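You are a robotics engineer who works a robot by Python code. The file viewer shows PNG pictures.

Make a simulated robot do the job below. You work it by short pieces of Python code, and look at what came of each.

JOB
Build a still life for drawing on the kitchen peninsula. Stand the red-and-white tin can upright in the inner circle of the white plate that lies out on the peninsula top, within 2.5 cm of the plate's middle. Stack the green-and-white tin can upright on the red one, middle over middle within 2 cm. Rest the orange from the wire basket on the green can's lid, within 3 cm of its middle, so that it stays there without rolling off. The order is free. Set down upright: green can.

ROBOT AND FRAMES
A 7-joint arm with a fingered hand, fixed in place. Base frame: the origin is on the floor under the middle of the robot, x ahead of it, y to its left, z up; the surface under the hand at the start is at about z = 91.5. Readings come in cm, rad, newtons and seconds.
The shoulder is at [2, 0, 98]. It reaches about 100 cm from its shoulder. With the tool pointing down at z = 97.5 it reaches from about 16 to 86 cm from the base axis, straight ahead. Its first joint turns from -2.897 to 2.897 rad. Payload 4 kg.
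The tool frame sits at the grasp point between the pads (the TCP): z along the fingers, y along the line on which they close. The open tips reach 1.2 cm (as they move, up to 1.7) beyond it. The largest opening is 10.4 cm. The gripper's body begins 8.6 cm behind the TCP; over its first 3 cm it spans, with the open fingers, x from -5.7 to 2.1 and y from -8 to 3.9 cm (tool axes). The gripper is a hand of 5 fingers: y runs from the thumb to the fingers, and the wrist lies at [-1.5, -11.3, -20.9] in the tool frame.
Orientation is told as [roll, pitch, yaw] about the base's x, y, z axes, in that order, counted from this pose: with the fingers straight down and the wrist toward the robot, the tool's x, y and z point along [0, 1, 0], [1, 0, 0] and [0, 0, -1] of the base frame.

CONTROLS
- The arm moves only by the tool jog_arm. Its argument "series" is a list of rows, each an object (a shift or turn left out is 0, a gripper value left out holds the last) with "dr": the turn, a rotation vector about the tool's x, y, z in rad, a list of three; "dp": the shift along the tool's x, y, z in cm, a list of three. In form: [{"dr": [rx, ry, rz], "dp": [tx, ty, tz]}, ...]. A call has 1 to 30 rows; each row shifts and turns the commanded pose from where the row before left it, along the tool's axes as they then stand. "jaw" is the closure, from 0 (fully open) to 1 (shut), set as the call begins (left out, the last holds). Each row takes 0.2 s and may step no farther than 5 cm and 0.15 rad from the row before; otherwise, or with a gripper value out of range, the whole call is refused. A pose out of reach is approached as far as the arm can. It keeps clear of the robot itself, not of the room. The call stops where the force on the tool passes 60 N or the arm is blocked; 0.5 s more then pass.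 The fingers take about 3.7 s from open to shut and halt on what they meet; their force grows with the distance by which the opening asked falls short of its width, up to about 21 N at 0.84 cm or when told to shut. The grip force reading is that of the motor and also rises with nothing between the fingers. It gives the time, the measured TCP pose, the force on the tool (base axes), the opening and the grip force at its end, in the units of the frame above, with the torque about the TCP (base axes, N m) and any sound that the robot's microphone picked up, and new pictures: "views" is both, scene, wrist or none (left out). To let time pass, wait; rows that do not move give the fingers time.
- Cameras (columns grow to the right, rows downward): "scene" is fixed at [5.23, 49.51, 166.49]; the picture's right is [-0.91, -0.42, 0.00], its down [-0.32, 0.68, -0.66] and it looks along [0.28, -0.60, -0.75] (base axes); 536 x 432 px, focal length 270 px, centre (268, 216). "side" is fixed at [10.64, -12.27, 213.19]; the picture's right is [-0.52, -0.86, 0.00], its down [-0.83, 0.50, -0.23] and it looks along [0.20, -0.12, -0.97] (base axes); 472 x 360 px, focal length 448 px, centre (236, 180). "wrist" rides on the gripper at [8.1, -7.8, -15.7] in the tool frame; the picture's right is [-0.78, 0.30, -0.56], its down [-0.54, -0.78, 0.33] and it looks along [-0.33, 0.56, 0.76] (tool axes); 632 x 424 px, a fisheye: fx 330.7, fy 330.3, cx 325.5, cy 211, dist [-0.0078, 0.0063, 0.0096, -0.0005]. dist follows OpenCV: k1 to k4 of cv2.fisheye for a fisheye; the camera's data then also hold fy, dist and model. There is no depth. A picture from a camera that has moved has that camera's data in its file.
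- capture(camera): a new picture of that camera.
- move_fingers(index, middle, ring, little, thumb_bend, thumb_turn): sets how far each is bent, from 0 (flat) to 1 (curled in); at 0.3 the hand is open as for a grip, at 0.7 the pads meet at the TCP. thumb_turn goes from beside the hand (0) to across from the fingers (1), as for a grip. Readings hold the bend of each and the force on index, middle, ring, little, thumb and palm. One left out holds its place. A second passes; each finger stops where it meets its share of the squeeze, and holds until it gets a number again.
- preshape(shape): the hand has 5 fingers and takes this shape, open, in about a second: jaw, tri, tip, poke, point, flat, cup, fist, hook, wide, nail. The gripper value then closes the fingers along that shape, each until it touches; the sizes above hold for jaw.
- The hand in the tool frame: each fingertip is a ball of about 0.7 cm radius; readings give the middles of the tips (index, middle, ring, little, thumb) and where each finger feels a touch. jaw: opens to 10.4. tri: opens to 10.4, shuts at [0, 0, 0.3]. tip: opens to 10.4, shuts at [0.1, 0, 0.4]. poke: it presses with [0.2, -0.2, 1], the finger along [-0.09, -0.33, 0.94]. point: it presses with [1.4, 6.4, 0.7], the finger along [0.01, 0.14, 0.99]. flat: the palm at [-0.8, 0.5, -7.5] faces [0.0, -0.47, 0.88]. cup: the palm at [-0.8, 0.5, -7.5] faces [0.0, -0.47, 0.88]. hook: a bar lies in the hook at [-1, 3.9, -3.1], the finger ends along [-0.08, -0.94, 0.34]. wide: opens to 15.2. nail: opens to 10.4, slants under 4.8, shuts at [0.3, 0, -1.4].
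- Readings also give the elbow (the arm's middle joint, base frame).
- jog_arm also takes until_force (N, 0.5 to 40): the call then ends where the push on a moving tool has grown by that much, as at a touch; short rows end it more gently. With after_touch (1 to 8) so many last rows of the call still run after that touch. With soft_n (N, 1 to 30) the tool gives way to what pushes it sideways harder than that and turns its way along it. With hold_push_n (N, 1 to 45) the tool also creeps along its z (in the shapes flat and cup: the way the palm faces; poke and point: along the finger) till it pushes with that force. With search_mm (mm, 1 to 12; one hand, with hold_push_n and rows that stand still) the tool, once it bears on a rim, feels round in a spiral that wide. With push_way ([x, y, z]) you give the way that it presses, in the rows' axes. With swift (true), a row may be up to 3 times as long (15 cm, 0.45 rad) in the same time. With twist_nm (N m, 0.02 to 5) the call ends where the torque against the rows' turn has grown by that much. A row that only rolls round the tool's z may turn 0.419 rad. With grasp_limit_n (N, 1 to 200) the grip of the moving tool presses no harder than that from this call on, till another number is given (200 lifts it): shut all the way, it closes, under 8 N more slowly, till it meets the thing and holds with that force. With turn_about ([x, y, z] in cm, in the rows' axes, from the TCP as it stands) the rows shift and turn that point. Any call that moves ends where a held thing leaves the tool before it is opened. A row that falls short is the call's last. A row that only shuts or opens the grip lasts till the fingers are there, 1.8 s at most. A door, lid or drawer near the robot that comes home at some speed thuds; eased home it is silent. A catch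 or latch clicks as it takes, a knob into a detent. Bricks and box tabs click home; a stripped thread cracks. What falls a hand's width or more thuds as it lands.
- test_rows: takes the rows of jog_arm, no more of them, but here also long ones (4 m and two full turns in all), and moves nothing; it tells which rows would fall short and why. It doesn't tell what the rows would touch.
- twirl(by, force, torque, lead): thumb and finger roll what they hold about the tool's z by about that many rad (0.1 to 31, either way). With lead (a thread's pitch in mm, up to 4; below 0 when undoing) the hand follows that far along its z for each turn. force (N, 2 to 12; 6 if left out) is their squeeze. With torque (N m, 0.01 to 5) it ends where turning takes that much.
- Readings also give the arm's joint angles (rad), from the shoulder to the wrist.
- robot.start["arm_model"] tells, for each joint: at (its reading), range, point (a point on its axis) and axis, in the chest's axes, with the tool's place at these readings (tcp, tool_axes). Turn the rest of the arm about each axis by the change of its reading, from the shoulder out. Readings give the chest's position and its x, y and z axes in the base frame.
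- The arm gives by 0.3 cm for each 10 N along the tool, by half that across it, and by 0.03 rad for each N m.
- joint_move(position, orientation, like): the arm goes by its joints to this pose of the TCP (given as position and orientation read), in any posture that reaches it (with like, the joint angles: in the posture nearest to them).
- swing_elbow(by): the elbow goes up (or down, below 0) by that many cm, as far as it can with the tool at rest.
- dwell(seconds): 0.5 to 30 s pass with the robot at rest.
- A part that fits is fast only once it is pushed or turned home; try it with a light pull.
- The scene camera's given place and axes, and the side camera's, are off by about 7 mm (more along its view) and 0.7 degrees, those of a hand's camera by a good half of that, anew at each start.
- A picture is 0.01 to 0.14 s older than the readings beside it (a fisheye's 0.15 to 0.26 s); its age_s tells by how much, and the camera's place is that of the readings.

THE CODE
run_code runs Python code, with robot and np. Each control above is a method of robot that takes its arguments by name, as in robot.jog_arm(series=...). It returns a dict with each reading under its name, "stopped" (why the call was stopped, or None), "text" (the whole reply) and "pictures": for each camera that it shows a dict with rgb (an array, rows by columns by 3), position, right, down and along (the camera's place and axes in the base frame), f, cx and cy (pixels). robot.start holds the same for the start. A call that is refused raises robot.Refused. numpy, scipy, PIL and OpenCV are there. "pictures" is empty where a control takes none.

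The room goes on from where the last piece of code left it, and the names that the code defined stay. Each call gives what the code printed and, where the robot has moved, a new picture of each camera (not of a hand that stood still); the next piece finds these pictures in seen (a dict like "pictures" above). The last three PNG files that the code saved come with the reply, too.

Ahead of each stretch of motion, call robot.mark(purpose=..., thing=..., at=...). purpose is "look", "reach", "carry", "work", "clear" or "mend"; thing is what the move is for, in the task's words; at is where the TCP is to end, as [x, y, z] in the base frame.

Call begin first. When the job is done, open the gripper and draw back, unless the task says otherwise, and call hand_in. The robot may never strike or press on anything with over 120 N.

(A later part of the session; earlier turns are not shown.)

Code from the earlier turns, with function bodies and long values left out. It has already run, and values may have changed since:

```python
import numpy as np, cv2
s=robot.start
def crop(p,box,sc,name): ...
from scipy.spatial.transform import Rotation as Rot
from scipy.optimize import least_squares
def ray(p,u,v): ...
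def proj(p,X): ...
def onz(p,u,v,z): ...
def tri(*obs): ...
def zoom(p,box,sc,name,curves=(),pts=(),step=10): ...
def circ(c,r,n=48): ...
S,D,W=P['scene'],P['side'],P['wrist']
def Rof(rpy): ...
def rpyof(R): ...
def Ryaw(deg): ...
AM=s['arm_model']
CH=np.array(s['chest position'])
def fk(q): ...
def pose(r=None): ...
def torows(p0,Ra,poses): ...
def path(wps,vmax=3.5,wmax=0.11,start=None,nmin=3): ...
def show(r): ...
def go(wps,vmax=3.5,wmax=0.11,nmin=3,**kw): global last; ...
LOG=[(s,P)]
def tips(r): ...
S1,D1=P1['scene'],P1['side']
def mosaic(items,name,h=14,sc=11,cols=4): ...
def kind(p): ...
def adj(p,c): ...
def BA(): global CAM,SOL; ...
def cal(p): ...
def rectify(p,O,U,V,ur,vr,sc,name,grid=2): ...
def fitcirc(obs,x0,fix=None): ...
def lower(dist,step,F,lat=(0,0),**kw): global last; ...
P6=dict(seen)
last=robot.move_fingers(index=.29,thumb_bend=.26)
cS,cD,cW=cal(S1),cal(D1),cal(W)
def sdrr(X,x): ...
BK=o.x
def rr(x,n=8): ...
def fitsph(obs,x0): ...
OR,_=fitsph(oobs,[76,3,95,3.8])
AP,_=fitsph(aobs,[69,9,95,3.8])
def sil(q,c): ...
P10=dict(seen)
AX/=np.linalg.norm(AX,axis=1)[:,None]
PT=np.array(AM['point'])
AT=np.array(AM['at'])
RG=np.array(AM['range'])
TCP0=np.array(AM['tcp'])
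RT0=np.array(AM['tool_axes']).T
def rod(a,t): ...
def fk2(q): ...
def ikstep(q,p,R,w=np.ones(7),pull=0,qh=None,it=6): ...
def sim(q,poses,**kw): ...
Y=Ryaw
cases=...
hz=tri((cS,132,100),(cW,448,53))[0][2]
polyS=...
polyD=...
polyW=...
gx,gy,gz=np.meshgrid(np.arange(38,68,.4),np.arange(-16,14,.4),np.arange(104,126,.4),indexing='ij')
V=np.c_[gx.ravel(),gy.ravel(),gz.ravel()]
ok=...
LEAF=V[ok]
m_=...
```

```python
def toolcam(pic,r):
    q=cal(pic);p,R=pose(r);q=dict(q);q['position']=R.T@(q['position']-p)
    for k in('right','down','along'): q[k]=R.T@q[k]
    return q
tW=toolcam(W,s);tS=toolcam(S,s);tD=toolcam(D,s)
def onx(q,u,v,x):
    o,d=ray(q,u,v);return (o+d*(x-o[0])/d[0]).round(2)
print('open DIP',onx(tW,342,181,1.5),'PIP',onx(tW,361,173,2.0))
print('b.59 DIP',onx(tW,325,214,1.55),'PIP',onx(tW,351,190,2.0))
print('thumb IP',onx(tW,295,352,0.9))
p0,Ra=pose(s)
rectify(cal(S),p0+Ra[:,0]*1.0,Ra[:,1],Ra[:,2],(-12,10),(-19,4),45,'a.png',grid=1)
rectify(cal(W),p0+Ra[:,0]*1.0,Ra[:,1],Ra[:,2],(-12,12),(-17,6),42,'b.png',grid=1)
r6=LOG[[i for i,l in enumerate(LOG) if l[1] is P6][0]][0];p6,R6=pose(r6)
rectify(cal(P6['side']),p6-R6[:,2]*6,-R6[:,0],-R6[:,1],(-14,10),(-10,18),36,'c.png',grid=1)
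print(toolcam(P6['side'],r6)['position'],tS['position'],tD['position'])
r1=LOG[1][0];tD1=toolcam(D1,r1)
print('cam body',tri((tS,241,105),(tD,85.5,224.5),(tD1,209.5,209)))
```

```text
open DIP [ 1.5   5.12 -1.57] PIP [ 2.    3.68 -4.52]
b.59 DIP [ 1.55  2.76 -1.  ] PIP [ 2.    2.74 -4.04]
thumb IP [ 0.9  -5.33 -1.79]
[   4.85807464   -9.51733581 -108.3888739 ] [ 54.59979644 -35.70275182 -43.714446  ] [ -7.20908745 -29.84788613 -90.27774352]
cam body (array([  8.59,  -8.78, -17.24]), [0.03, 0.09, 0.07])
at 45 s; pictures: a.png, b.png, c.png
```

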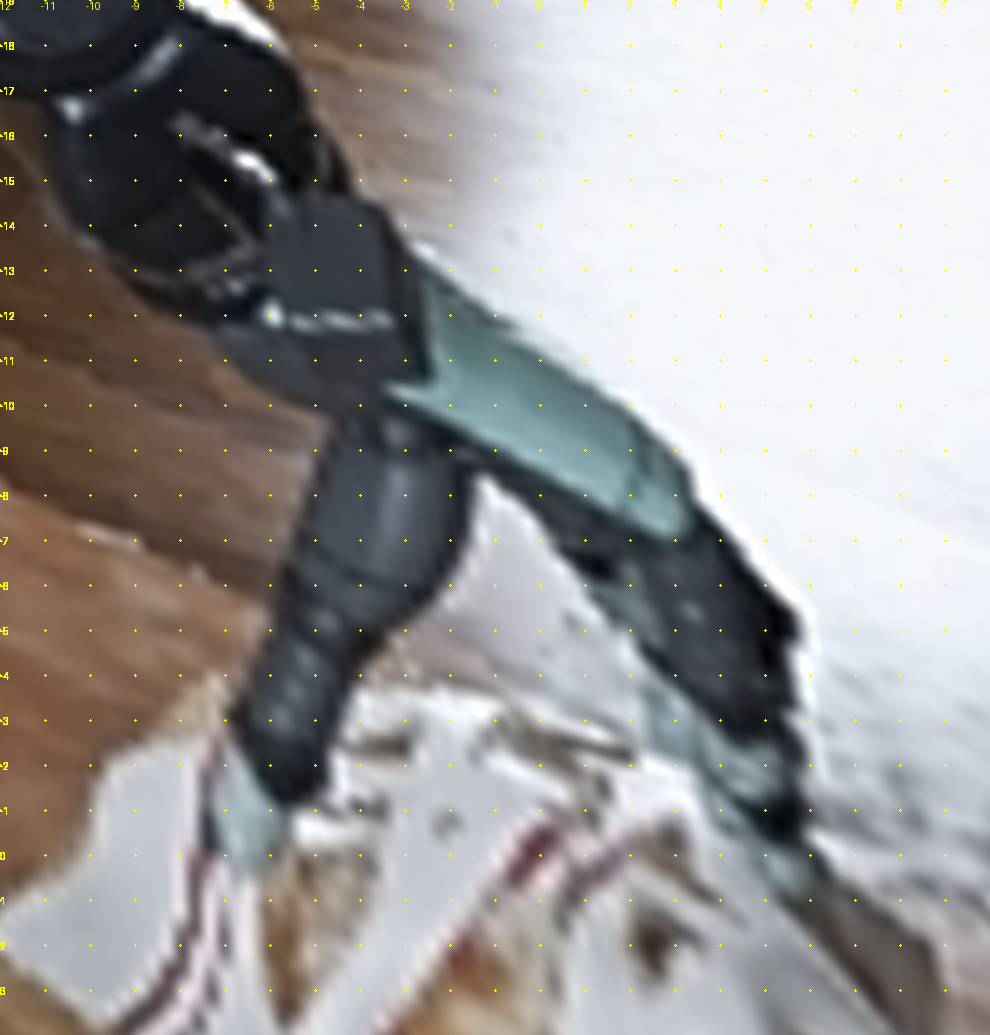

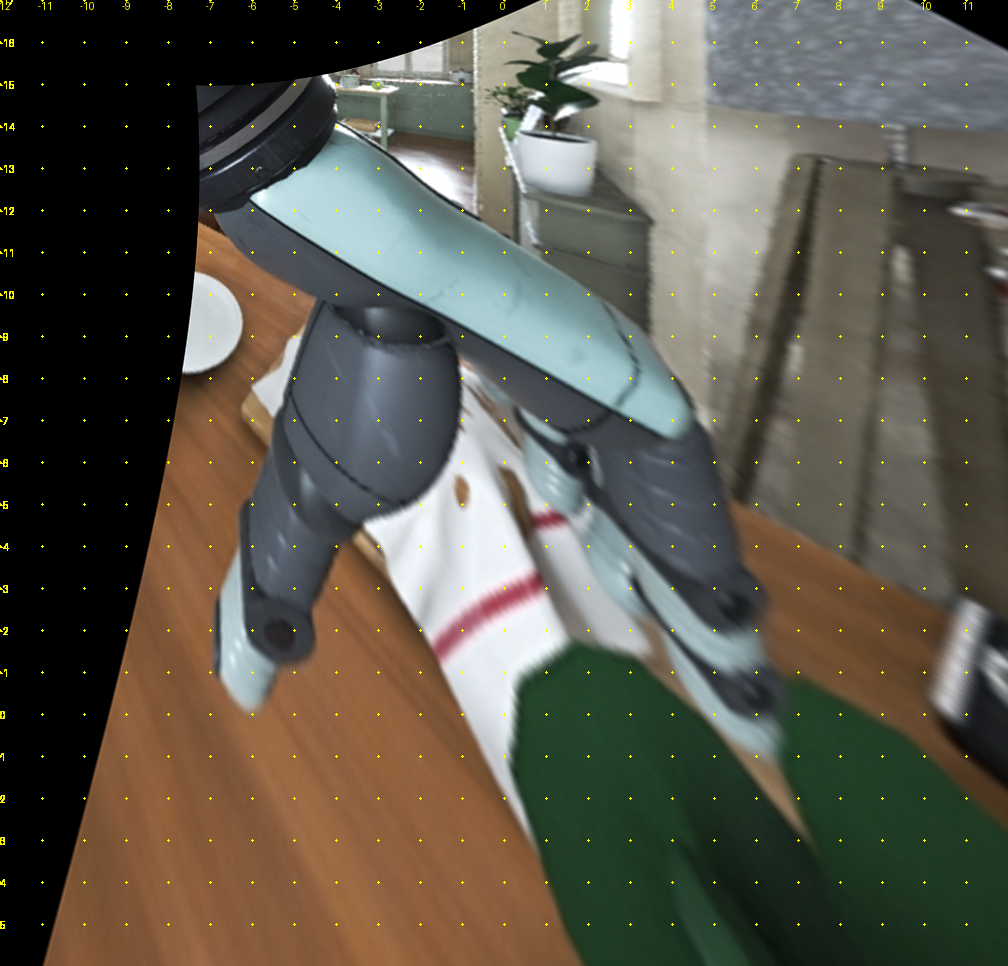

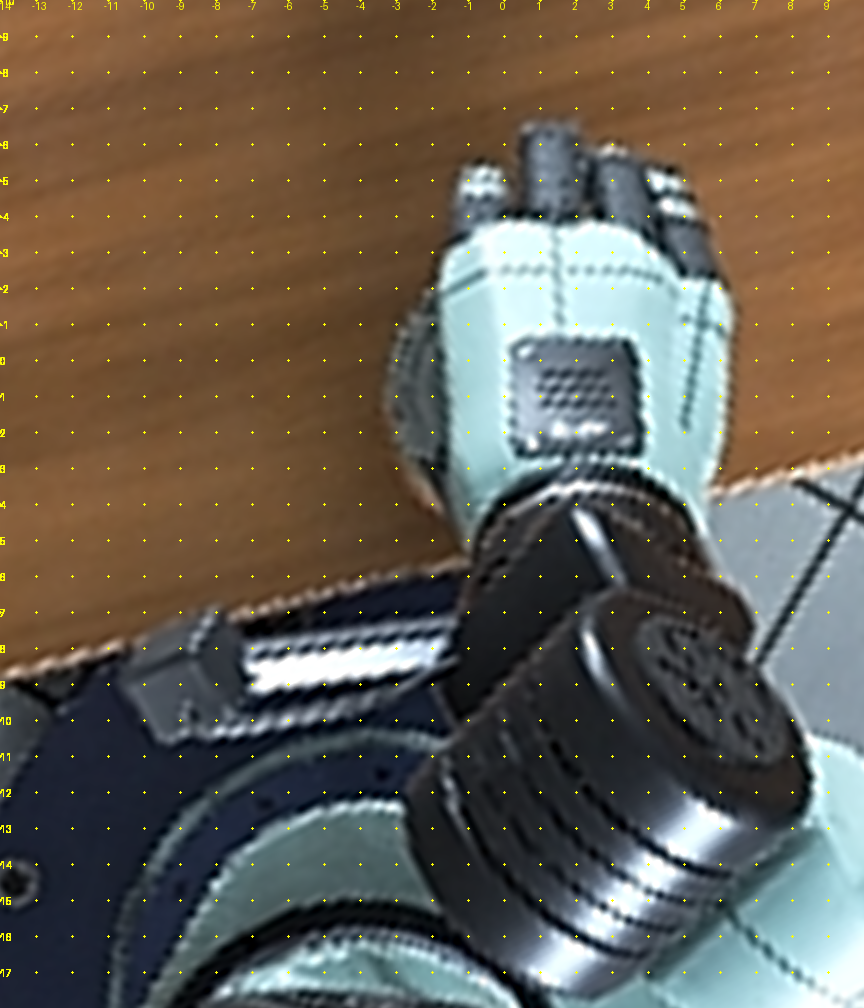

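```python
from scipy.spatial import ConvexHull,cKDTree
def seg(a,b,ra,rb=None,st=.7):
    a,b=np.array(a,float),np.array(b,float);n=max(2,int(np.linalg.norm(b-a)/st)+1);t=np.linspace(0,1,n)[:,None]
    return np.c_[a+(b-a)*t,ra+((ra if rb is None else rb)-ra)*t]
FJ={'i':[(0.7,2.3,-7.9),(0.7,4.55,-3.4),(0.62,5.4,-1.2),(0.57,5.8,0.33)],'m':[(-1.2,2.7,-8),(-1.2,6.2,-4.4),(-1.15,6.5,-1.6),(-1.1,5.9,.4)],
'r':[(-3,2.3,-8),(-2.95,5.4,-4.5),(-2.85,6,-1.8),(-2.8,5.9,0)],'l':[(-4.8,1.2,-8.2),(-4.6,3.9,-5.3),(-4.45,5,-3.5),(-4.3,5.65,-1.9)]}
def finger(k,d):
    J=np.array(FJ[k],float);J[:,1]-=d*np.array([0,.3,.62,1]);J[:,2]+=d*np.array([0,.14,.18,.18])
    return np.r_[seg(J[0],J[1],1.0,.88),seg(J[1],J[2],.88,.8),seg(J[2],J[3],.8,.72)]
def thumb(d):
    J=np.array([(0.3,-2.8,-9.5),(0.3,-3.2,-6.5),(0.1,-4.5,-4.5),(0.05,-5.35,-1.8),(0,-6,.2)]);J[:,1]+=d*np.array([0,.2,.4,.7,1])
    return np.r_[seg(J[0],J[1],1.9),seg(J[1],J[2],1.9,1.1),seg(J[2],J[3],1.1,.9),seg(J[3],J[4],.9,.78)]
PALM=np.concatenate([seg((x,2.3,-8.4),(-1.6+(x+1.8)*.7,-4.5,-12),1.6,1.9,1) for x in(-4.2,-2.6,-1,.5)]+[seg((-1.5,-6.3,-14.3),(-1.5,-11.3,-20.9),3.6,None,1.5)])
CAMB=np.r_[[[8.6,-8.8,-17.2,2.4]],seg((1.5,-8,-16),(8,-8.6,-17),1.3)]
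def hand(d=(0,0,0,0,0)): return {'i':finger('i',d[0]),'m':finger('m',d[1]),'r':finger('r',d[2]),'l':finger('l',d[3]),'t':thumb(d[4]),'palm':PALM,'cam':CAMB}
def sdbasket(X):
    z=np.clip(X[:,2],91.9,BK[6]);sh=(BK[6]-z)/11.5*1.15
    return np.hypot(sdrr(X,BK)+sh,X[:,2]-z)-.35
STK=np.r_[seg((55.2,-1.7,105),(57.1,-2.3,150),.4),seg((53.3,-2.8,105),(52.9,-.8,153.5),.4)]
LF=LEAF[(LEAF[:,2]<121)&(LEAF[:,0]>44)&((LEAF[:,0]<62.5))]
hp=np.r_[LF,STK[:,:3],circ([53.8,-2.9,104],7.6),circ([53.8,-2.9,91.7],7)];HU=ConvexHull(hp)
hs=[]
for sx in HU.simplices:
    a,b,c=hp[sx];n=int(max(np.linalg.norm(b-a),np.linalg.norm(c-a))/.8)+2
    hs+=[a+(b-a)*i/n+(c-a)*j/n for i in range(n+1) for j in range(n+1-i)]
hs=np.unique((np.array(hs)/.4).round(),axis=0)*.4;HT=cKDTree(hs)
def sdplant(X):
    d=HT.query(X)[0];ins=(X@HU.equations[:,:3].T+HU.equations[:,3]).max(1)<0;return np.where(ins,-d,d)
cu=np.array([94.94-84.96,15.77+17.62]);cu/=np.linalg.norm(cu);cn=np.array([cu[1],-cu[0]])
def sdcm(X):
    u=(X[:,:2]-[84.96,-17.62])@cu;v=(X[:,:2]-[84.96,-17.62])@cn
    Q=np.c_[np.abs(u-17.4)-17.4,np.abs(v-7)-7,X[:,2]-136];return np.linalg.norm(np.maximum(Q,0),axis=1)+np.minimum(Q.max(1),0)
def sdcyl(X,c,r,zt):
    Q=np.c_[np.hypot(X[:,0]-c[0],X[:,1]-c[1])-r,X[:,2]-zt];return np.linalg.norm(np.maximum(Q,0),axis=1)+np.minimum(Q.max(1),0)
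OBS={'basket':sdbasket,'plant':sdplant,'coffee':sdcm,'apple':lambda X:np.linalg.norm(X-AP[:3],axis=1)-AP[3],
'cup':lambda X:sdcyl(X,(77.5,35),5.5,104),'bottle':lambda X:sdcyl(X,(94,31),5,125),'stack':lambda X:sdcyl(X,(33.3,-49.5),4.1,114.3),
'wall':lambda X:(130-X[:,0]-X[:,1])/2**.5}
def armsph(q):
    p,R,pts,ax=fk2(q);sh,el,wr=pts[1],pts[3],pts[5]
    return {'upper':seg(sh+(el-sh)*.3,el,5.8,None,2),'elbow':seg(el-3*ax[3],el+3*ax[3],6.5,None,2),'fore':seg(el,wr,4.9,4.6,1.5),'wrist':seg(wr-2.3*ax[5],wr+2.3*ax[5],4.4,None,1.2)}
def clear(q,H,pr=None,obs=None):
    p,R=pr or fk2(q)[:2]
    parts={k:np.c_[p+v[:,:3]@R.T,v[:,3]] for k,v in H.items()}
    if q is not None: parts.update(armsph(q))
    lab=np.concatenate([[k]*len(v) for k,v in parts.items()]);A=np.concatenate(list(parts.values()));out={}
    for n in obs or OBS:
        d=OBS[n](A[:,:3])-A[:,3];i=d.argmin();out[n]=(round(float(d[i]),1),str(lab[i]))
    return out
def Rg_(yaw,lean,pit): return Ryaw(yaw)@rod([0,1,0],np.radians(lean))@rod([1,0,0],np.radians(pit))
SH=np.array([2,0,0])+CH;WR=np.array([-1.5,-11.3,-20.9]);oin=np.array([-.5,0,0.])
H=hand((.6,.7,1.1,2.0,.7))
for pit in(-20,-10,0,10,20):
  print('pit',pit)
  for yaw in range(-135,-60,10):
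    row=[]
    for lean in(0,10,20,30,40):
        R=Rg_(yaw,lean,pit);p=OR[:3]-R@oin;c=clear(None,H,(p,R),['basket','apple','coffee']);w=p+R@WR
        row.append(f"{np.linalg.norm(w-SH):4.1f} b{c['basket'][0]:4.1f}{c['basket'][1][0]} a{c['apple'][0]:4.1f}{c['apple'][1][0]} wy{w[1]:4.1f}")
    print(yaw,' | '.join(row))
```

```text
pit -20
-135 88.2 b-0.1p a 2.0l wy16.1 | 86.7 b-0.8p a 1.3l wy18.1 | 85.2 b-1.7p a 0.6l wy19.9 | 83.8 b-2.2p a-0.4l wy21.6 | 82.5 b-2.2p a-1.7l wy23.1
-125 86.2 b-0.1p a 2.7l wy18.0 | 84.3 b-0.5p a 2.1l wy19.6 | 82.5 b-1.0p a 1.2l wy21.1 | 80.8 b-1.9p a-0.1l wy22.4 | 79.3 b-3.0p a-1.4l wy23.7
-115 83.8 b-0.1p a 3.4l wy19.4 | 81.7 b-0.5p a 2.8l wy20.5 | 79.6 b-1.3p a 1.7l wy21.6 | 77.6 b-2.2p a 0.4l wy22.7 | 75.8 b-2.9p a-0.9l wy23.6
-105 81.2 b-0.2p a 3.4t wy20.3 | 78.8 b-0.6p a 3.3l wy21.0 | 76.5 b-1.0p a 2.2l wy21.7 | 74.3 b-1.2p a 1.0p wy22.3 | 72.2 b-2.2p a-0.4p wy22.9
-95 78.4 b-0.2p a 2.5t wy20.7 | 75.8 b-0.1p a 2.4t wy20.9 | 73.3 b 0.2p a 2.0t wy21.1 | 70.8 b-0.8p a 1.1p wy21.3 | 68.6 b-2.6p a-0.0p wy21.5
-85 75.4 b-0.0i a 1.6t wy20.5 | 72.7 b 0.2i a 1.5t wy20.2 | 70.0 b 0.4i a 1.2t wy20.0 | 67.5 b-1.1p a 0.7t wy19.8 | 65.1 b-2.8p a 0.0t wy19.6
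-75 72.4 b-0.4i a 0.7t wy19.8 | 69.6 b-0.2i a 0.6t wy19.1 | 66.9 b-0.1i a 0.4t wy18.4 | 64.3 b-1.2p a 0.1t wy17.8 | 61.9 b-2.8p a-0.3t wy17.2
-65 69.3 b-0.6i a-0.1t wy18.5 | 66.6 b-0.5i a-0.1t wy17.4 | 63.9 b-0.3i a-0.3t wy16.3 | 61.3 b-1.1p a-0.5t wy15.3 | 59.0 b-2.6p a-0.7t wy14.4
pit -10
-135 86.3 b 0.7m a 1.9l wy14.0 | 84.4 b 0.7m a 1.4l wy16.3 | 82.6 b 0.3p a 0.8l wy18.5 | 80.9 b-0.8p a-0.2l wy20.5 | 79.3 b-2.2p a-1.5l wy22.3
-125 84.6 b 0.7m a 2.7l wy15.5 | 82.3 b 0.6m a 2.3l wy17.4 | 80.1 b 0.4p a 1.6l wy19.2 | 78.0 b-0.6p a 0.4l wy20.8 | 76.1 b-1.8p a-0.9l wy22.3
-115 82.5 b 0.9m a 3.6l wy16.7 | 80.0 b 0.7m a 3.2l wy18.0 | 77.4 b 0.6m a 2.2l wy19.3 | 75.0 b 0.2p a 1.1l wy20.5 | 72.8 b-0.4p a-0.1l wy21.6
-105 80.3 b 0.9i a 3.4t wy17.4 | 77.5 b 0.8r a 3.3t wy18.2 | 74.6 b 0.5r a 2.9l wy19.0 | 71.9 b 0.4r a 1.7p wy19.8 | 69.4 b-0.9p a 0.5p wy20.4
-95 77.9 b 0.3i a 2.5t wy17.7 | 74.9 b 0.4i a 2.4t wy17.9 | 71.8 b 0.5i a 2.2t wy18.2 | 68.9 b 0.2r a 1.6t wy18.5 | 66.2 b-1.1p a 0.8t wy18.7
-85 75.5 b-0.2i a 1.6t wy17.5 | 72.3 b-0.1i a 1.6t wy17.2 | 69.1 b-0.0i a 1.4t wy16.9 | 66.0 b-0.3p a 1.0t wy16.7 | 63.1 b-1.1p a 0.5t wy16.5
-75 72.9 b-0.6i a 0.7t wy16.9 | 69.7 b-0.5i a 0.8t wy16.0 | 66.5 b-0.4i a 0.6t wy15.2 | 63.3 b-1.0p a 0.4t wy14.5 | 60.4 b-1.9p a 0.0t wy13.8
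-65 70.5 b-0.8i a-0.0t wy15.8 | 67.3 b-0.7i a-0.0t wy14.5 | 64.1 b-0.7i a-0.1t wy13.2 | 61.1 b-1.4p a-0.2t wy11.9 | 58.2 b-1.9p a-0.4t wy10.9
pit 0
-135 84.0 b 0.3m a 1.9l wy11.6 | 81.9 b 0.3m a 1.6l wy14.1 | 79.7 b 0.3m a 1.1l wy16.6 | 77.7 b 0.2m a 0.1l wy18.9 | 75.9 b-0.6p a-1.1l wy20.9
-125 82.6 b 0.3m a 2.8l wy12.7 | 80.0 b 0.2m a 2.5l wy14.8 | 77.5 b 0.2m a 2.0l wy16.8 | 75.0 b 0.1m a 0.9l wy18.6 | 72.8 b-0.1m a-0.2l wy20.3
-115 81.1 b 0.4m a 3.7l wy13.5 | 78.1 b 0.4m a 3.4l wy15.1 | 75.1 b 0.2m a 2.8l wy16.5 | 72.3 b-0.1m a 1.8l wy17.9 | 69.7 b-0.3m a 0.7p wy19.1
-105 79.3 b 0.6r a 3.5t wy14.0 | 76.0 b 0.4r a 3.4t wy15.0 | 72.8 b 0.2r a 3.0t wy15.9 | 69.6 b-0.2r a 2.4t wy16.7 | 66.7 b-0.4r a 1.4p wy17.5
-95 77.5 b 0.2i a 2.5t wy14.2 | 74.0 b 0.2i a 2.5t wy14.5 | 70.5 b 0.1r a 2.2t wy14.8 | 67.1 b-0.6p a 1.8t wy15.1 | 64.0 b-1.3p a 1.2t wy15.4
-85 75.6 b-0.3i a 1.6t wy14.0 | 72.0 b-0.3i a 1.6t wy13.7 | 68.3 b-0.3i a 1.5t wy13.4 | 64.8 b-1.2p a 1.2t wy13.1 | 61.5 b-1.9p a 0.7t wy12.9
-75 73.6 b-0.7i a 0.7t wy13.5 | 70.0 b-0.7i a 0.7t wy12.6 | 66.4 b-0.7i a 0.7t wy11.7 | 62.9 b-1.6p a 0.5t wy10.9 | 59.5 b-1.9p a 0.2t wy10.1
-65 71.8 b-1.0m a-0.1t wy12.7 | 68.3 b-0.9m a-0.1t wy11.2 | 64.8 b-0.9m a-0.1t wy 9.7 | 61.3 b-1.8p a-0.1t wy 8.3 | 58.1 b-2.1p a-0.2t wy 7.1
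pit 10
-135 81.5 b-0.2m a 1.9l wy 8.9 | 79.1 b-0.2m a 1.7l wy11.6 | 76.7 b-0.2m a 1.4l wy14.3 | 74.4 b-0.3m a 0.5l wy16.8 | 72.4 b-0.3m a-0.5l wy19.0
-125 80.5 b-0.2m a 2.8l wy 9.6 | 77.6 b-0.3m a 2.6l wy11.8 | 74.8 b-0.4m a 2.4l wy14.0 | 72.0 b-0.6m a 1.5l wy16.0 | 69.5 b-0.7m a 0.6l wy17.8
-115 79.4 b-0.0m a 3.7l wy10.1 | 76.1 b-0.2m a 3.6l wy11.7 | 72.9 b-0.4m a 3.4l wy13.3 | 69.7 b-0.6m a 2.6l wy14.8 | 66.8 b-0.8m a 1.5p wy16.1
-105 78.2 b 0.3r a 3.5t wy10.4 | 74.6 b-0.0r a 3.4t wy11.4 | 71.0 b-0.3r a 3.0t wy12.4 | 67.5 b-0.9p a 2.5t wy13.3 | 64.3 b-1.4p a 1.7t wy14.1
-95 77.0 b 0.2i a 2.6t wy10.4 | 73.2 b 0.0p a 2.5t wy10.8 | 69.3 b-0.8p a 2.3t wy11.1 | 65.6 b-1.6p a 1.9t wy11.4 | 62.1 b-1.7p a 1.3t wy11.7
-85 75.7 b-0.3i a 1.7t wy10.3 | 71.8 b-0.4i a 1.6t wy 9.9 | 67.9 b-1.1p a 1.5t wy 9.6 | 64.0 b-1.9p a 1.2t wy 9.3 | 60.4 b-2.0p a 0.8t wy 9.0
-75 74.4 b-0.9m a 0.8t wy 9.9 | 70.6 b-0.7i a 0.7t wy 8.8 | 66.7 b-1.2p a 0.6t wy 7.9 | 62.9 b-1.9p a 0.5t wy 7.0 | 59.3 b-2.1p a 0.3t wy 6.2
-65 73.2 b-1.1m a 0.1t wy 9.2 | 69.5 b-1.2m a-0.0t wy 7.6 | 65.8 b-1.2m a-0.1t wy 6.0 | 62.1 b-2.0p a-0.2t wy 4.5 | 58.7 b-1.9p a-0.3t wy 3.2
pit 20
-135 78.8 b-0.8m a 1.8l wy 6.0 | 76.1 b-0.8m a 1.8l wy 8.9 | 73.5 b-0.8m a 1.7l wy11.7 | 71.1 b-0.8m a 1.0l wy14.2 | 68.8 b-0.9m a 0.2l wy16.5
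-125 78.2 b-0.8m a 2.8l wy 6.3 | 75.1 b-0.9m a 2.8l wy 8.6 | 72.0 b-0.9m a 2.8l wy10.9 | 69.0 b-1.0m a 2.2l wy13.0 | 66.3 b-1.1m a 1.4p wy14.8
-115 77.6 b-0.6m a 3.7l wy 6.4 | 74.1 b-0.7m a 3.7l wy 8.2 | 70.6 b-0.8m a 3.7t wy 9.8 | 67.2 b-1.2p a 3.1t wy11.3 | 64.0 b-1.6p a 2.2t wy12.7
-105 77.0 b-0.3r a 3.7t wy 6.5 | 73.2 b-0.8p a 3.4t wy 7.5 | 69.4 b-1.4p a 3.1t wy 8.5 | 65.7 b-1.9p a 2.5t wy 9.5 | 62.2 b-1.9p a 1.9t wy10.3
-95 76.4 b-0.1p a 2.8t wy 6.4 | 72.5 b-0.9p a 2.6t wy 6.8 | 68.4 b-1.7p a 2.3t wy 7.1 | 64.5 b-2.0p a 1.9t wy 7.4 | 60.7 b-2.0p a 1.4t wy 7.7
-85 75.8 b-0.6m a 2.0t wy 6.2 | 71.8 b-0.9p a 1.7t wy 5.9 | 67.7 b-1.8p a 1.5t wy 5.5 | 63.7 b-2.0p a 1.2t wy 5.2 | 59.9 b-2.2p a 0.9t wy 4.9
-75 75.3 b-1.2m a 1.2t wy 6.0 | 71.3 b-1.2m a 1.0t wy 4.9 | 67.3 b-1.7p a 0.7t wy 3.9 | 63.3 b-2.1p a 0.5t wy 3.0 | 59.6 b-2.2p a 0.2t wy 2.1
-65 74.8 b-1.1m a 0.5t wy 5.6 | 71.0 b-1.2m a 0.3t wy 3.9 | 67.2 b-1.3p a 0.1t wy 2.2 | 63.4 b-2.1p a-0.1t wy 0.7 | 59.9 b-2.0p a-0.2t wy-0.7
at 45 s; pictures: none, as the robot has not moved
```

```python
from scipy.optimize import minimize,brentq
def dfit(oin,gap):
    d=[]
    for k in 'imrlt':
        f=lambda x:((lambda A:np.linalg.norm(A[:,:3]-oin,axis=1)-A[:,3]-3.8)(thumb(x) if k=='t' else finger(k,x))).min()-gap
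        d.append(brentq(f,-2,3.2) if f(3.2)<0 else 3.2)
    return np.array(d)
def cost(x,full=False):
    oin=np.array([x[3],0,x[4]]);d=dfit(oin,.55);H=hand(d);R=Rg_(*x[:3]);p=OR[:3]-R@oin
    per={}
    for k,v in H.items():
        X=p+v[:,:3]@R.T
        per[k]=min((sdbasket(X+[0,0,h])-v[:,3]).min() for h in(0,1,2))
    D_=np.linalg.norm(p+R@WR-SH)
    if full: return d.round(2),{k:round(float(v),2) for k,v in per.items()},D_
    return -min(per.values())+max(0,D_-73)*.5+max(0,abs(x[3]+.55)-.25)*3+max(0,abs(x[4]-.1)-.3)*3
for x0 in([-102,24,-12,-.5,0],[-97,18,-14,-.6,.2],[-110,28,-9,-.6,.2]):
    o=minimize(cost,x0,method='Nelder-Mead',options={'maxfev':500,'initial_simplex':np.array(x0)+np.r_[[np.zeros(5)],np.diag([4,4,3,.2,.2])]});print(o.x.round(2),o.fun,cost(o.x,True))
def swivel(q):
    _,_,pts,_=fk2(q);a=pts[5]-pts[1];a/=np.linalg.norm(a);up=np.array([0,0,1.])-a[2]*a;up/=np.linalg.norm(up);lf=np.cross(up,a);e=pts[3]-pts[1]
    return np.degrees(np.arctan2(e@lf,e@up))
def ik(p,R,sw,q0):
    def res(q):
        p0,Ra,_,_=fk2(q);return np.r_[p0-p,30*Rot.from_matrix(R@Ra.T).as_rotvec(),.1*(swivel(q)-sw)]
    o=least_squares(res,np.clip(q0,RG[:,0]+.01,RG[:,1]-.01),bounds=(RG[:,0],RG[:,1]));return o.x,float(np.abs(o.fun).max())
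Ro=Rg_(-102,24,-12);oin=np.array([-.55,0,.2]);po=OR[:3]-Ro@oin;H=hand(dfit(oin,.55))
for sw in(-20,0,20,40,60,80):
    for q0 in([-.4,1.1,0,.6,1,1.5,1],[-.4,1.1,0,.6,-1,1.5,-1],[-.4,1.1,0,.6,-2,-1.5,-1]):
        q,e=ik(po,Ro,sw,np.array(q0))
        if e<.01: print(sw,q.round(2),fk2(q)[2][3].round(1),clear(q,H,obs=['plant','coffee','cup','basket']))
```

```text
[-95.78  20.99 -17.14  -0.71   0.4 ] -1.0213633952004273 (array([0.87, 0.85, 1.28, 2.57, 0.8 ]), {'i': 1.02, 'm': 1.48, 'r': 1.02, 'l': 1.55, 't': 1.68, 'palm': 1.02, 'cam': 3.97}, np.float64(72.99995839415728))
[-93.83  18.49 -17.99  -0.45   0.4 ] -1.0356471682249881 (array([0.8 , 0.87, 1.41, 2.87, 0.76]), {'i': 1.04, 'm': 1.53, 'r': 1.04, 'l': 1.58, 't': 1.9, 'palm': 1.04, 'cam': 3.81}, np.float64(72.94069917991422))
[-94.21  23.07 -18.24  -0.79   0.4 ] -0.9990161836528639 (array([0.9 , 0.84, 1.25, 2.49, 0.81]), {'i': 1.0, 'm': 1.54, 'r': 1.03, 'l': 1.48, 't': 1.68, 'palm': 1.0, 'cam': 3.7}, np.float64(72.18566625948247))
-20 [-0.17  1.12  0.38  0.56 -1.25  1.72  2.31] [ 35.6   5.9 114.7] {'plant': (-1.8, 'fore'), 'coffee': (11.1, 'cam'), 'cup': (7.6, 'wrist'), 'basket': (0.7, 'r')}
0 [-0.28  1.1  -0.    0.56 -0.92  1.64  2.26] [ 34.5   9.3 115.3] {'plant': (0.8, 'fore'), 'coffee': (11.1, 'cam'), 'cup': (7.6, 'wrist'), 'basket': (0.7, 'r')}
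20 [-0.38  1.12 -0.38  0.56 -0.58  1.57  2.19] [ 33.6  12.8 114.7] {'plant': (3.3, 'fore'), 'coffee': (11.1, 'cam'), 'cup': (7.5, 'wrist'), 'basket': (0.7, 'r')}
40 [-0.47  1.17 -0.76  0.56 -0.25  1.53  2.1 ] [ 33.1  15.9 112.9] {'plant': (5.3, 'fore'), 'coffee': (11.1, 'cam'), 'cup': (7.4, 'wrist'), 'basket': (0.7, 'r')}
60 [-0.53  1.24 -1.11  0.56  0.09  1.53  2.01] [ 32.9  18.3 110.2] {'plant': (6.5, 'palm'), 'coffee': (11.1, 'cam'), 'cup': (7.3, 'wrist'), 'basket': (0.7, 'r')}
80 [-0.56  1.34 -1.46  0.56  0.43  1.55  1.92] [ 33.2  19.7 106.8] {'plant': (6.5, 'palm'), 'coffee': (11.1, 'cam'), 'cup': (7.2, 'wrist'), 'basket': (0.7, 'r')}
80 [-0.56  1.34 -1.46  0.56 -2.71 -1.55 -1.23] [ 33.2  19.7 106.8] {'plant': (6.5, 'palm'), 'coffee': (11.1, 'cam'), 'cup': (7.2, 'wrist'), 'basket': (0.7, 'r')}
at 45 s; pictures: none, as the robot has not moved
```

```python
from scipy.spatial.transform import Slerp
Ro=Rg_(-95.5,21,-17);oin=np.array([-.65,0,.4]);po=OR[:3]-Ro@oin;print(po,rpyof(Ro))
p,R=pose();qn=np.array(last['joint angles'])
def sl(Ra,Rb,t): return Slerp([0,1],Rot.from_matrix([Ra,Rb]))(t).as_matrix()
H0=hand()
def report(Q,H,every=2,obs=('plant','stack','cup','basket','coffee')):
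    for i,q in enumerate(Q):
        if i%every==0 or i==len(Q)-1:
            f=fk2(q);c=clear(q,H,obs=obs);print(i,f[0].round(0),q.round(2),'el',f[2][3].round(0),'sw %.0f'%swivel(q),{k:v for k,v in c.items() if v[0]<12})
wp=[(p+[0,0,4.5],R),([34,-43,121],sl(R,Ro,.1)),([35,-20,123],sl(R,Ro,.4)),([37,4,123],sl(R,Ro,.7)),([52,18,120],sl(R,Ro,.92)),([68,14,113],Ro),(po+[0,0,12],Ro)]
rows,ps=path(wp,vmax=4.2);print(len(rows))
Q=sim(qn,ps);report(Q,H0)
print('mast',tri((cS,390,310),(cD,236,359)),onz(cS,390,312,76))
```

```text
[76.25879012  2.94138734 96.35005413] [ 0.38171567 -0.27646074 -1.77591823]
30
0 [ 34. -49. 114.] [-1.25 -0.9  -1.32  1.31 -1.28  1.37  0.57] el [ -7. -28. 122.] sw -74 {'stack': (0.6, 't')}
2 [ 34. -47. 120.] [-1.26 -0.82 -1.27  1.24 -1.24  1.45  0.58] el [ -6. -26. 124.] sw -72 {'stack': (4.3, 'm')}
4 [ 34. -39. 122.] [-1.14 -0.71 -1.13  1.41 -1.19  1.46  0.83] el [ -8. -22. 127.] sw -64 {'stack': (6.7, 'm')}
6 [ 34. -31. 123.] [-1.02 -0.62 -0.95  1.56 -1.15  1.49  1.07] el [-10. -19. 129.] sw -55 {'stack': (11.1, 'r')}
8 [ 35. -23. 123.] [-0.94 -0.53 -0.76  1.66 -1.11  1.56  1.31] el [ -9. -16. 131.] sw -42 {'plant': (11.5, 'cam')}
10 [ 35. -14. 123.] [-0.92 -0.44 -0.59  1.7  -1.07  1.66  1.54] el [ -8. -13. 132.] sw -28 {'plant': (8.4, 'cam')}
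12 [ 36.  -6. 123.] [-0.94 -0.32 -0.45  1.68 -1.02  1.78  1.77] el [ -5. -10. 134.] sw -15 {'plant': (8.4, 'cam')}
14 [ 37.   2. 123.] [-0.98 -0.16 -0.35  1.6  -0.95  1.88  1.97] el [ -1.  -5. 135.] sw -5 {'plant': (6.8, 'i')}
16 [ 40.  10. 123.] [-1.    0.06 -0.33  1.43 -0.89  1.94  2.1 ] el [  3.   2. 136.] sw 2 {'plant': (3.8, 'i')}
18 [ 46.  15. 122.] [-0.96  0.3  -0.35  1.2  -0.83  1.95  2.12] el [  8.   9. 134.] sw 8 {'plant': (3.6, 'm')}
20 [ 53.  18. 120.] [-0.86  0.55 -0.37  0.93 -0.78  1.94  2.09] el [ 15.  15. 130.] sw 13 {'plant': (6.1, 'm')}
22 [ 61.  17. 117.] [-0.72  0.74 -0.38  0.7  -0.75  1.91  2.04] el [ 21.  17. 126.] sw 16 {'plant': (6.2, 'r')}
24 [ 68.  14. 113.] [-0.57  0.95 -0.37  0.43 -0.72  1.9   1.97] el [ 28.  17. 120.] sw 19 {'plant': (6.1, 'm'), 'basket': (7.1, 't')}
26 [ 73.   9. 110.] [-0.42  1.12 -0.36  0.17 -0.7   1.89  1.87] el [ 33.  14. 115.] sw 20 {'plant': (5.3, 'l'), 'basket': (4.1, 't')}
28 [ 76.   4. 109.] [-0.32  1.19 -0.35  0.07 -0.69  1.85  1.82] el [ 35.  11. 112.] sw 20 {'plant': (2.3, 'elbow'), 'basket': (3.2, 't')}
29 [ 76.   3. 108.] [-0.3   1.2  -0.35  0.05 -0.69  1.84  1.81] el [ 36.  11. 112.] sw 20 {'plant': (1.6, 'fore'), 'basket': (3.3, 't'), 'coffee': (11.4, 'cam')}
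mast (array([-12.51,  -0.89,  79.36]), [5.81, 5.81]) [-19.34159524  -1.35228434  76.        ]
at 45 s; pictures: none, as the robot has not moved
```

```python
dpre=np.array([.7,.7,1.1,2.2,.2]);Hp=hand(dpre);HA=np.concatenate(list(Hp.values()))
def ev(c,R):
    p=c-R@oin;X=p+HA[:,:3]@R.T
    return dict(b=(sdbasket(X)-HA[:,3]).min(),o=(np.linalg.norm(X-OR[:3],axis=1)-HA[:,3]-3.8).min(),a=(np.linalg.norm(X-AP[:3],axis=1)-HA[:,3]-4).min(),
      pl=(sdplant(X)-HA[:,3]).min(),ob=sdbasket(c[None])[0]-3.8,oa=np.linalg.norm(c-AP[:3])-7.8,D=np.linalg.norm(p+R@WR-SH))
APP=[(0,0,0,-95.5,21,-17),(0,0,2,-95.5,22,-16),(-.2,.1,4,-95.5,23,-15),(-.8,.7,7,-95,25,-13),(-1.6,1.8,10,-94,26,-12),(-2.8,3.2,13.5,-93,27,-11),(-5.5,6.5,16,-91,27,-10),(-10,11,18,-88,25,-9)]
for a in APP: print(a,{k:round(float(v),1) for k,v in ev(OR[:3]+a[:3],Rg_(*a[3:])).items()})
def ap(a): R=Rg_(*a[3:]);return (OR[:3]+a[:3]-R@oin,R)
p,R=pose()
wp=[(p+[0,0,4.5],R),([33.8,-44,121],Rg_(-56,1,0)),([34,-20,123],Rg_(-66,6,-2)),([35,5,123],Rg_(-78,13,-5)),([42,19,122],Rg_(-83,18,-6)),([54,21,119],Rg_(-86,22,-8))]
rows,ps=path(wp,vmax=4.2);print(len(rows))
Q=sim(qn,ps);report(Q,H0)
print(robot.test_rows(series=rows)['text'])
rows2,ps2=path([ap(a) for a in APP[::-1]],vmax=2,start=ps[-1]);Q2=sim(Q[-1],ps2);report(Q2,Hp)
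```

```text
(0, 0, 0, -95.5, 21, -17) {'b': 0.9, 'o': 0.7, 'a': 2.3, 'pl': 6.8, 'ob': 1.3, 'oa': 1.1, 'D': 72.8}
(0, 0, 2, -95.5, 22, -16) {'b': 1.0, 'o': 1.2, 'a': 3.1, 'pl': 6.4, 'ob': 1.5, 'oa': 1.5, 'D': 72.8}
(-0.2, 0.1, 4, -95.5, 23, -15) {'b': 1.1, 'o': 2.0, 'a': 3.7, 'pl': 5.8, 'ob': 1.9, 'oa': 2.0, 'D': 72.7}
(-0.8, 0.7, 7, -95, 25, -13) {'b': 1.5, 'o': 4.3, 'a': 4.9, 'pl': 4.8, 'ob': 3.1, 'oa': 3.0, 'D': 72.1}
(-1.6, 1.8, 10, -94, 26, -12) {'b': 2.5, 'o': 6.8, 'a': 6.8, 'pl': 4.1, 'ob': 4.3, 'oa': 4.5, 'D': 71.9}
(-2.8, 3.2, 13.5, -93, 27, -11) {'b': 5.1, 'o': 10.1, 'a': 9.7, 'pl': 3.7, 'ob': 5.8, 'oa': 6.9, 'D': 71.7}
(-5.5, 6.5, 16, -91, 27, -10) {'b': 7.3, 'o': 13.2, 'a': 12.3, 'pl': 4.0, 'ob': 6.6, 'oa': 8.6, 'D': 70.8}
(-10, 11, 18, -88, 25, -9) {'b': 9.4, 'o': 17.5, 'a': 14.6, 'pl': 5.4, 'ob': 6.2, 'oa': 11.6, 'D': 69.5}
24
0 [ 34. -49. 114.] [-1.25 -0.9  -1.32  1.31 -1.28  1.37  0.57] el [ -7. -28. 122.] sw -74 {'stack': (0.6, 't')}
2 [ 34. -47. 120.] [-1.28 -0.82 -1.27  1.21 -1.23  1.47  0.55] el [ -6. -27. 124.] sw -73 {'stack': (4.3, 'm')}
4 [ 34. -39. 122.] [-1.18 -0.73 -1.15  1.35 -1.16  1.51  0.71] el [ -8. -23. 126.] sw -67 {'stack': (6.5, 'm')}
6 [ 34. -31. 123.] [-1.07 -0.65 -0.99  1.49 -1.1   1.55  0.92] el [ -9. -20. 128.] sw -59 {'stack': (10.7, 'r')}
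8 [ 34. -23. 123.] [-0.99 -0.58 -0.8   1.6  -1.04  1.6   1.15] el [ -9. -17. 130.] sw -50 {}
10 [ 34. -14. 123.] [-0.95 -0.51 -0.62  1.66 -0.99  1.67  1.39] el [ -9. -15. 131.] sw -37 {'plant': (10.4, 'cam')}
12 [ 34.  -6. 123.] [-0.95 -0.41 -0.47  1.67 -0.93  1.75  1.64] el [ -7. -12. 133.] sw -22 {'plant': (10.1, 'cam')}
14 [ 35.   2. 123.] [-0.98 -0.27 -0.34  1.63 -0.87  1.83  1.86] el [ -4.  -9. 135.] sw -10 {'plant': (7.7, 'i')}
16 [ 36.  10. 123.] [-1.01 -0.11 -0.27  1.52 -0.81  1.89  2.04] el [ -0.  -3. 136.] sw -3 {'plant': (6.2, 'i')}
18 [ 40.  17. 122.] [-1.02  0.1  -0.26  1.34 -0.76  1.89  2.13] el [  4.   3. 136.] sw 2 {'plant': (6.5, 'i')}
20 [ 47.  20. 121.] [-0.96  0.31 -0.3   1.16 -0.74  1.83  2.14] el [  9.  10. 134.] sw 7 {'plant': (7.8, 'r')}
22 [ 53.  21. 119.] [-0.88  0.45 -0.32  1.02 -0.72  1.78  2.12] el [ 12.  13. 132.] sw 10 {'plant': (8.4, 'r')}
23 [ 54.  21. 119.] [-0.87  0.48 -0.32  1.   -0.72  1.78  2.11] el [ 13.  13. 132.] sw 10 {'plant': (8.5, 'r')}
every row is in reach
fingertips at the last pose, as now bent (base frame): [[55.0, 15.3, 119.6], [53.3, 14.9, 118.7], [51.7, 14.9, 118.5], [49.4, 15.3, 119.7], [53.6, 27.0, 117.9]]
0 [ 55.  21. 119.] [-0.86  0.49 -0.32  0.99 -0.71  1.77  2.11] el [ 14.  13. 132.] sw 10 {'plant': (8.8, 'm')}
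2 [ 57.  20. 118.] [-0.8   0.53 -0.33  0.96 -0.7   1.72  2.09] el [ 15.  14. 131.] sw 11 {'plant': (8.3, 'm')}
4 [ 61.  18. 117.] [-0.74  0.58 -0.34  0.91 -0.69  1.67  2.07] el [ 17.  14. 130.] sw 12 {'plant': (7.4, 'm')}
6 [ 64.  16. 115.] [-0.68  0.64 -0.34  0.87 -0.68  1.62  2.06] el [ 20.  14. 129.] sw 13 {'plant': (6.2, 'm'), 'basket': (10.2, 'r')}
8 [ 67.  13. 114.] [-0.62  0.69 -0.35  0.82 -0.67  1.58  2.05] el [ 22.  14. 127.] sw 14 {'plant': (5.1, 'r'), 'basket': (8.9, 't')}
10 [ 70.  11. 113.] [-0.56  0.75 -0.36  0.77 -0.66  1.55  2.06] el [ 24.  14. 126.] sw 16 {'plant': (4.1, 'r'), 'basket': (7.6, 't')}
12 [ 72.   8. 111.] [-0.5   0.81 -0.37  0.7  -0.65  1.55  2.05] el [ 26.  13. 124.] sw 17 {'plant': (4.1, 'palm'), 'basket': (6.5, 't')}
14 [ 74.   6. 109.] [-0.45  0.88 -0.37  0.67 -0.65  1.53  2.06] el [ 28.  13. 122.] sw 17 {'plant': (3.8, 'palm'), 'basket': (4.3, 't')}
16 [ 75.   4. 105.] [-0.43  0.93 -0.37  0.66 -0.64  1.52  2.08] el [ 30.  13. 121.] sw 18 {'plant': (4.4, 'palm'), 'basket': (2.2, 't')}
18 [ 76.   3. 102.] [-0.41  1.01 -0.38  0.62 -0.64  1.53  2.09] el [ 32.  13. 118.] sw 19 {'plant': (4.2, 'fore'), 'cup': (11.2, 'wrist'), 'basket': (1.1, 'r')}
20 [76.  3. 98.] [-0.4   1.09 -0.38  0.58 -0.65  1.55  2.1 ] el [ 33.  13. 116.] sw 20 {'plant': (3.9, 'fore'), 'cup': (8.0, 'wrist'), 'basket': (1.0, 'r'), 'coffee': (11.7, 'cam')}
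22 [76.  3. 96.] [-0.4   1.11 -0.38  0.58 -0.65  1.55  2.11] el [ 33.  13. 115.] sw 20 {'plant': (3.9, 'fore'), 'cup': (6.7, 'wrist'), 'basket': (0.9, 'r'), 'coffee': (11.4, 'cam')}
at 45 s; pictures: scene, wrist, side
```

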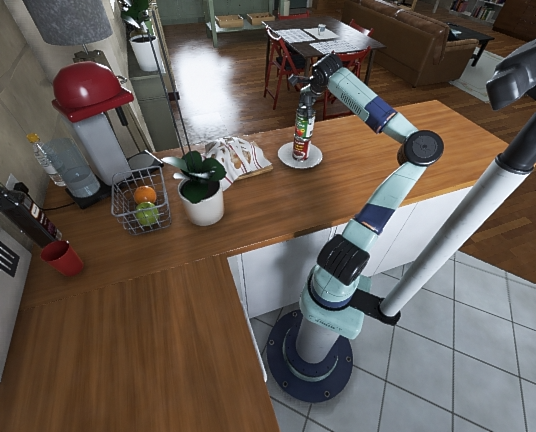

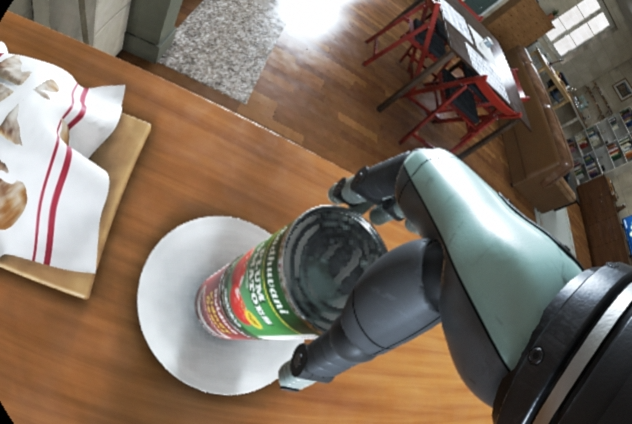

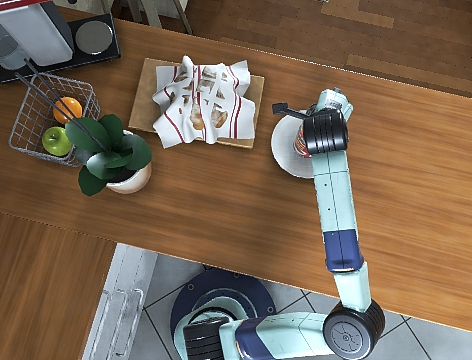

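```python
p,R=pose()
wp=[(p+[-.1,.1,5.5],R),([33.8,-44,121.8],Rg_(-56,1,0)),([34,-20,123],Rg_(-66,6,-2)),([35,5,123],Rg_(-78,13,-5)),([42,19,122],Rg_(-83,18,-6)),([56,20.5,118.5],Rg_(-86,22,-8))]
robot.mark(purpose='reach',thing='orange in the wire basket',at=[float(x) for x in po])
r=go(wp,vmax=3.9)
q=np.array(r['joint angles']);print(swivel(q),clear(q,H0))
```

```text
t: 50.7
position: [55.91, 20.57, 118.18]
orientation: [0.391, -0.132, -1.554]
ft_force: [0.1, 0.7, -0.6]
moment: [-0.02, -0.04, -0.03]
opening: 10.56
grasp_force: 0.0
shape: fingers
bend: [0.3, 0.3, 0.3, 0.31, 0.28, 0.99]
finger forces: [0.0, 0.0, 0.1, 0.1, 0.1, 0.1]
fingertips: [[0.64, 5.8, 0.31], [-1.11, 5.84, 0.51], [-2.73, 5.88, 0.0], [-4.35, 5.64, -1.88], [-0.42, -6.22, 0.0]]
joint angles: [-0.848, 0.515, -0.353, 0.967, -0.693, 1.744, 2.091]
elbow: [14.28, 14.31, 131.13]
joints allow a turn about the tool's z of: [0.349, -4.014]
chest position: [-0.05, 0.0, 97.97]
chest axes: [[1.0, 0.0, 0.0], [0.0, 1.0, 0.0], [0.0, 0.0, 1.0]]
11.813744145956784 {'basket': (15.6, 'm'), 'plant': (8.2, 'r'), 'coffee': (35.7, 'i'), 'apple': (22.6, 'i'), 'cup': (21.4, 't'), 'bottle': (31.3, 'cam'), 'stack': (50.5, 'upper'), 'wall': (26.7, 'cam')}
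at 51 s; pictures: scene, wrist, side
```

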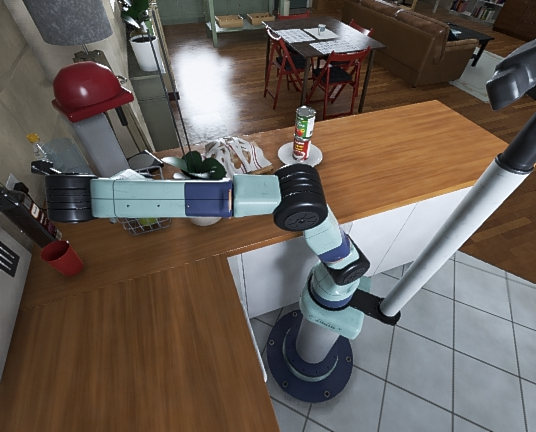

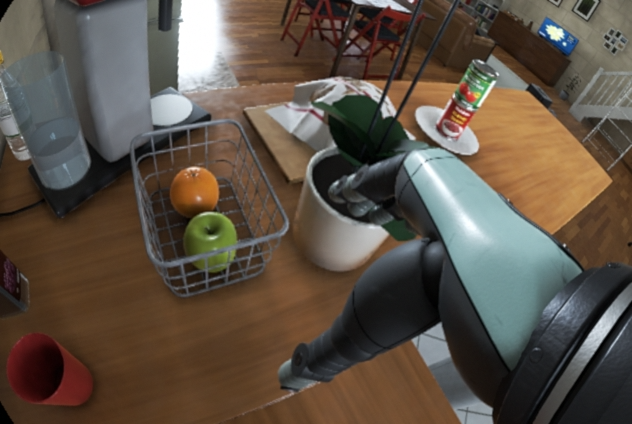

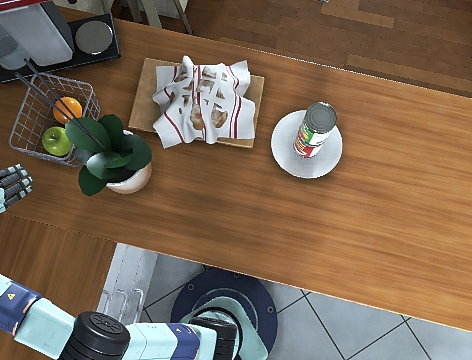

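```python
P11=dict(seen);LOG.append((last,P11));W11=cal(P11['wrist'])
B2=BK.copy();B2[3]-=1.15;B2[4]-=1.15;B2[6]=91.9
zoom(W11,(115,105,305,310),6,'a.png',curves=[rr(BK),rr(B2),sil(W11,OR),sil(W11,AP)])
n=len(STK)//2
zoom(W11,(280,0,520,280),4,'b.png',curves=[seg((55.2,-1.7,105),(57.1,-2.3,150),.4)[:,:3],seg((53.3,-2.8,105),(52.9,-.8,153.5),.4)[:,:3],circ([53.8,-2.9,104],7.5)],pts=[[61.3,2.3,116.6]],step=20)
gt=np.array([33.3,-49.5,114.2])
zoom(cal(P11['side']),(262,90,352,190),10,'c.png',curves=[circ(gt,3.75),circ(gt-[0,0,11],3.75),circ(gt-[0,0,21.9],3.75)])
```

```text
at 51 s; pictures: a.png, b.png, c.png
```

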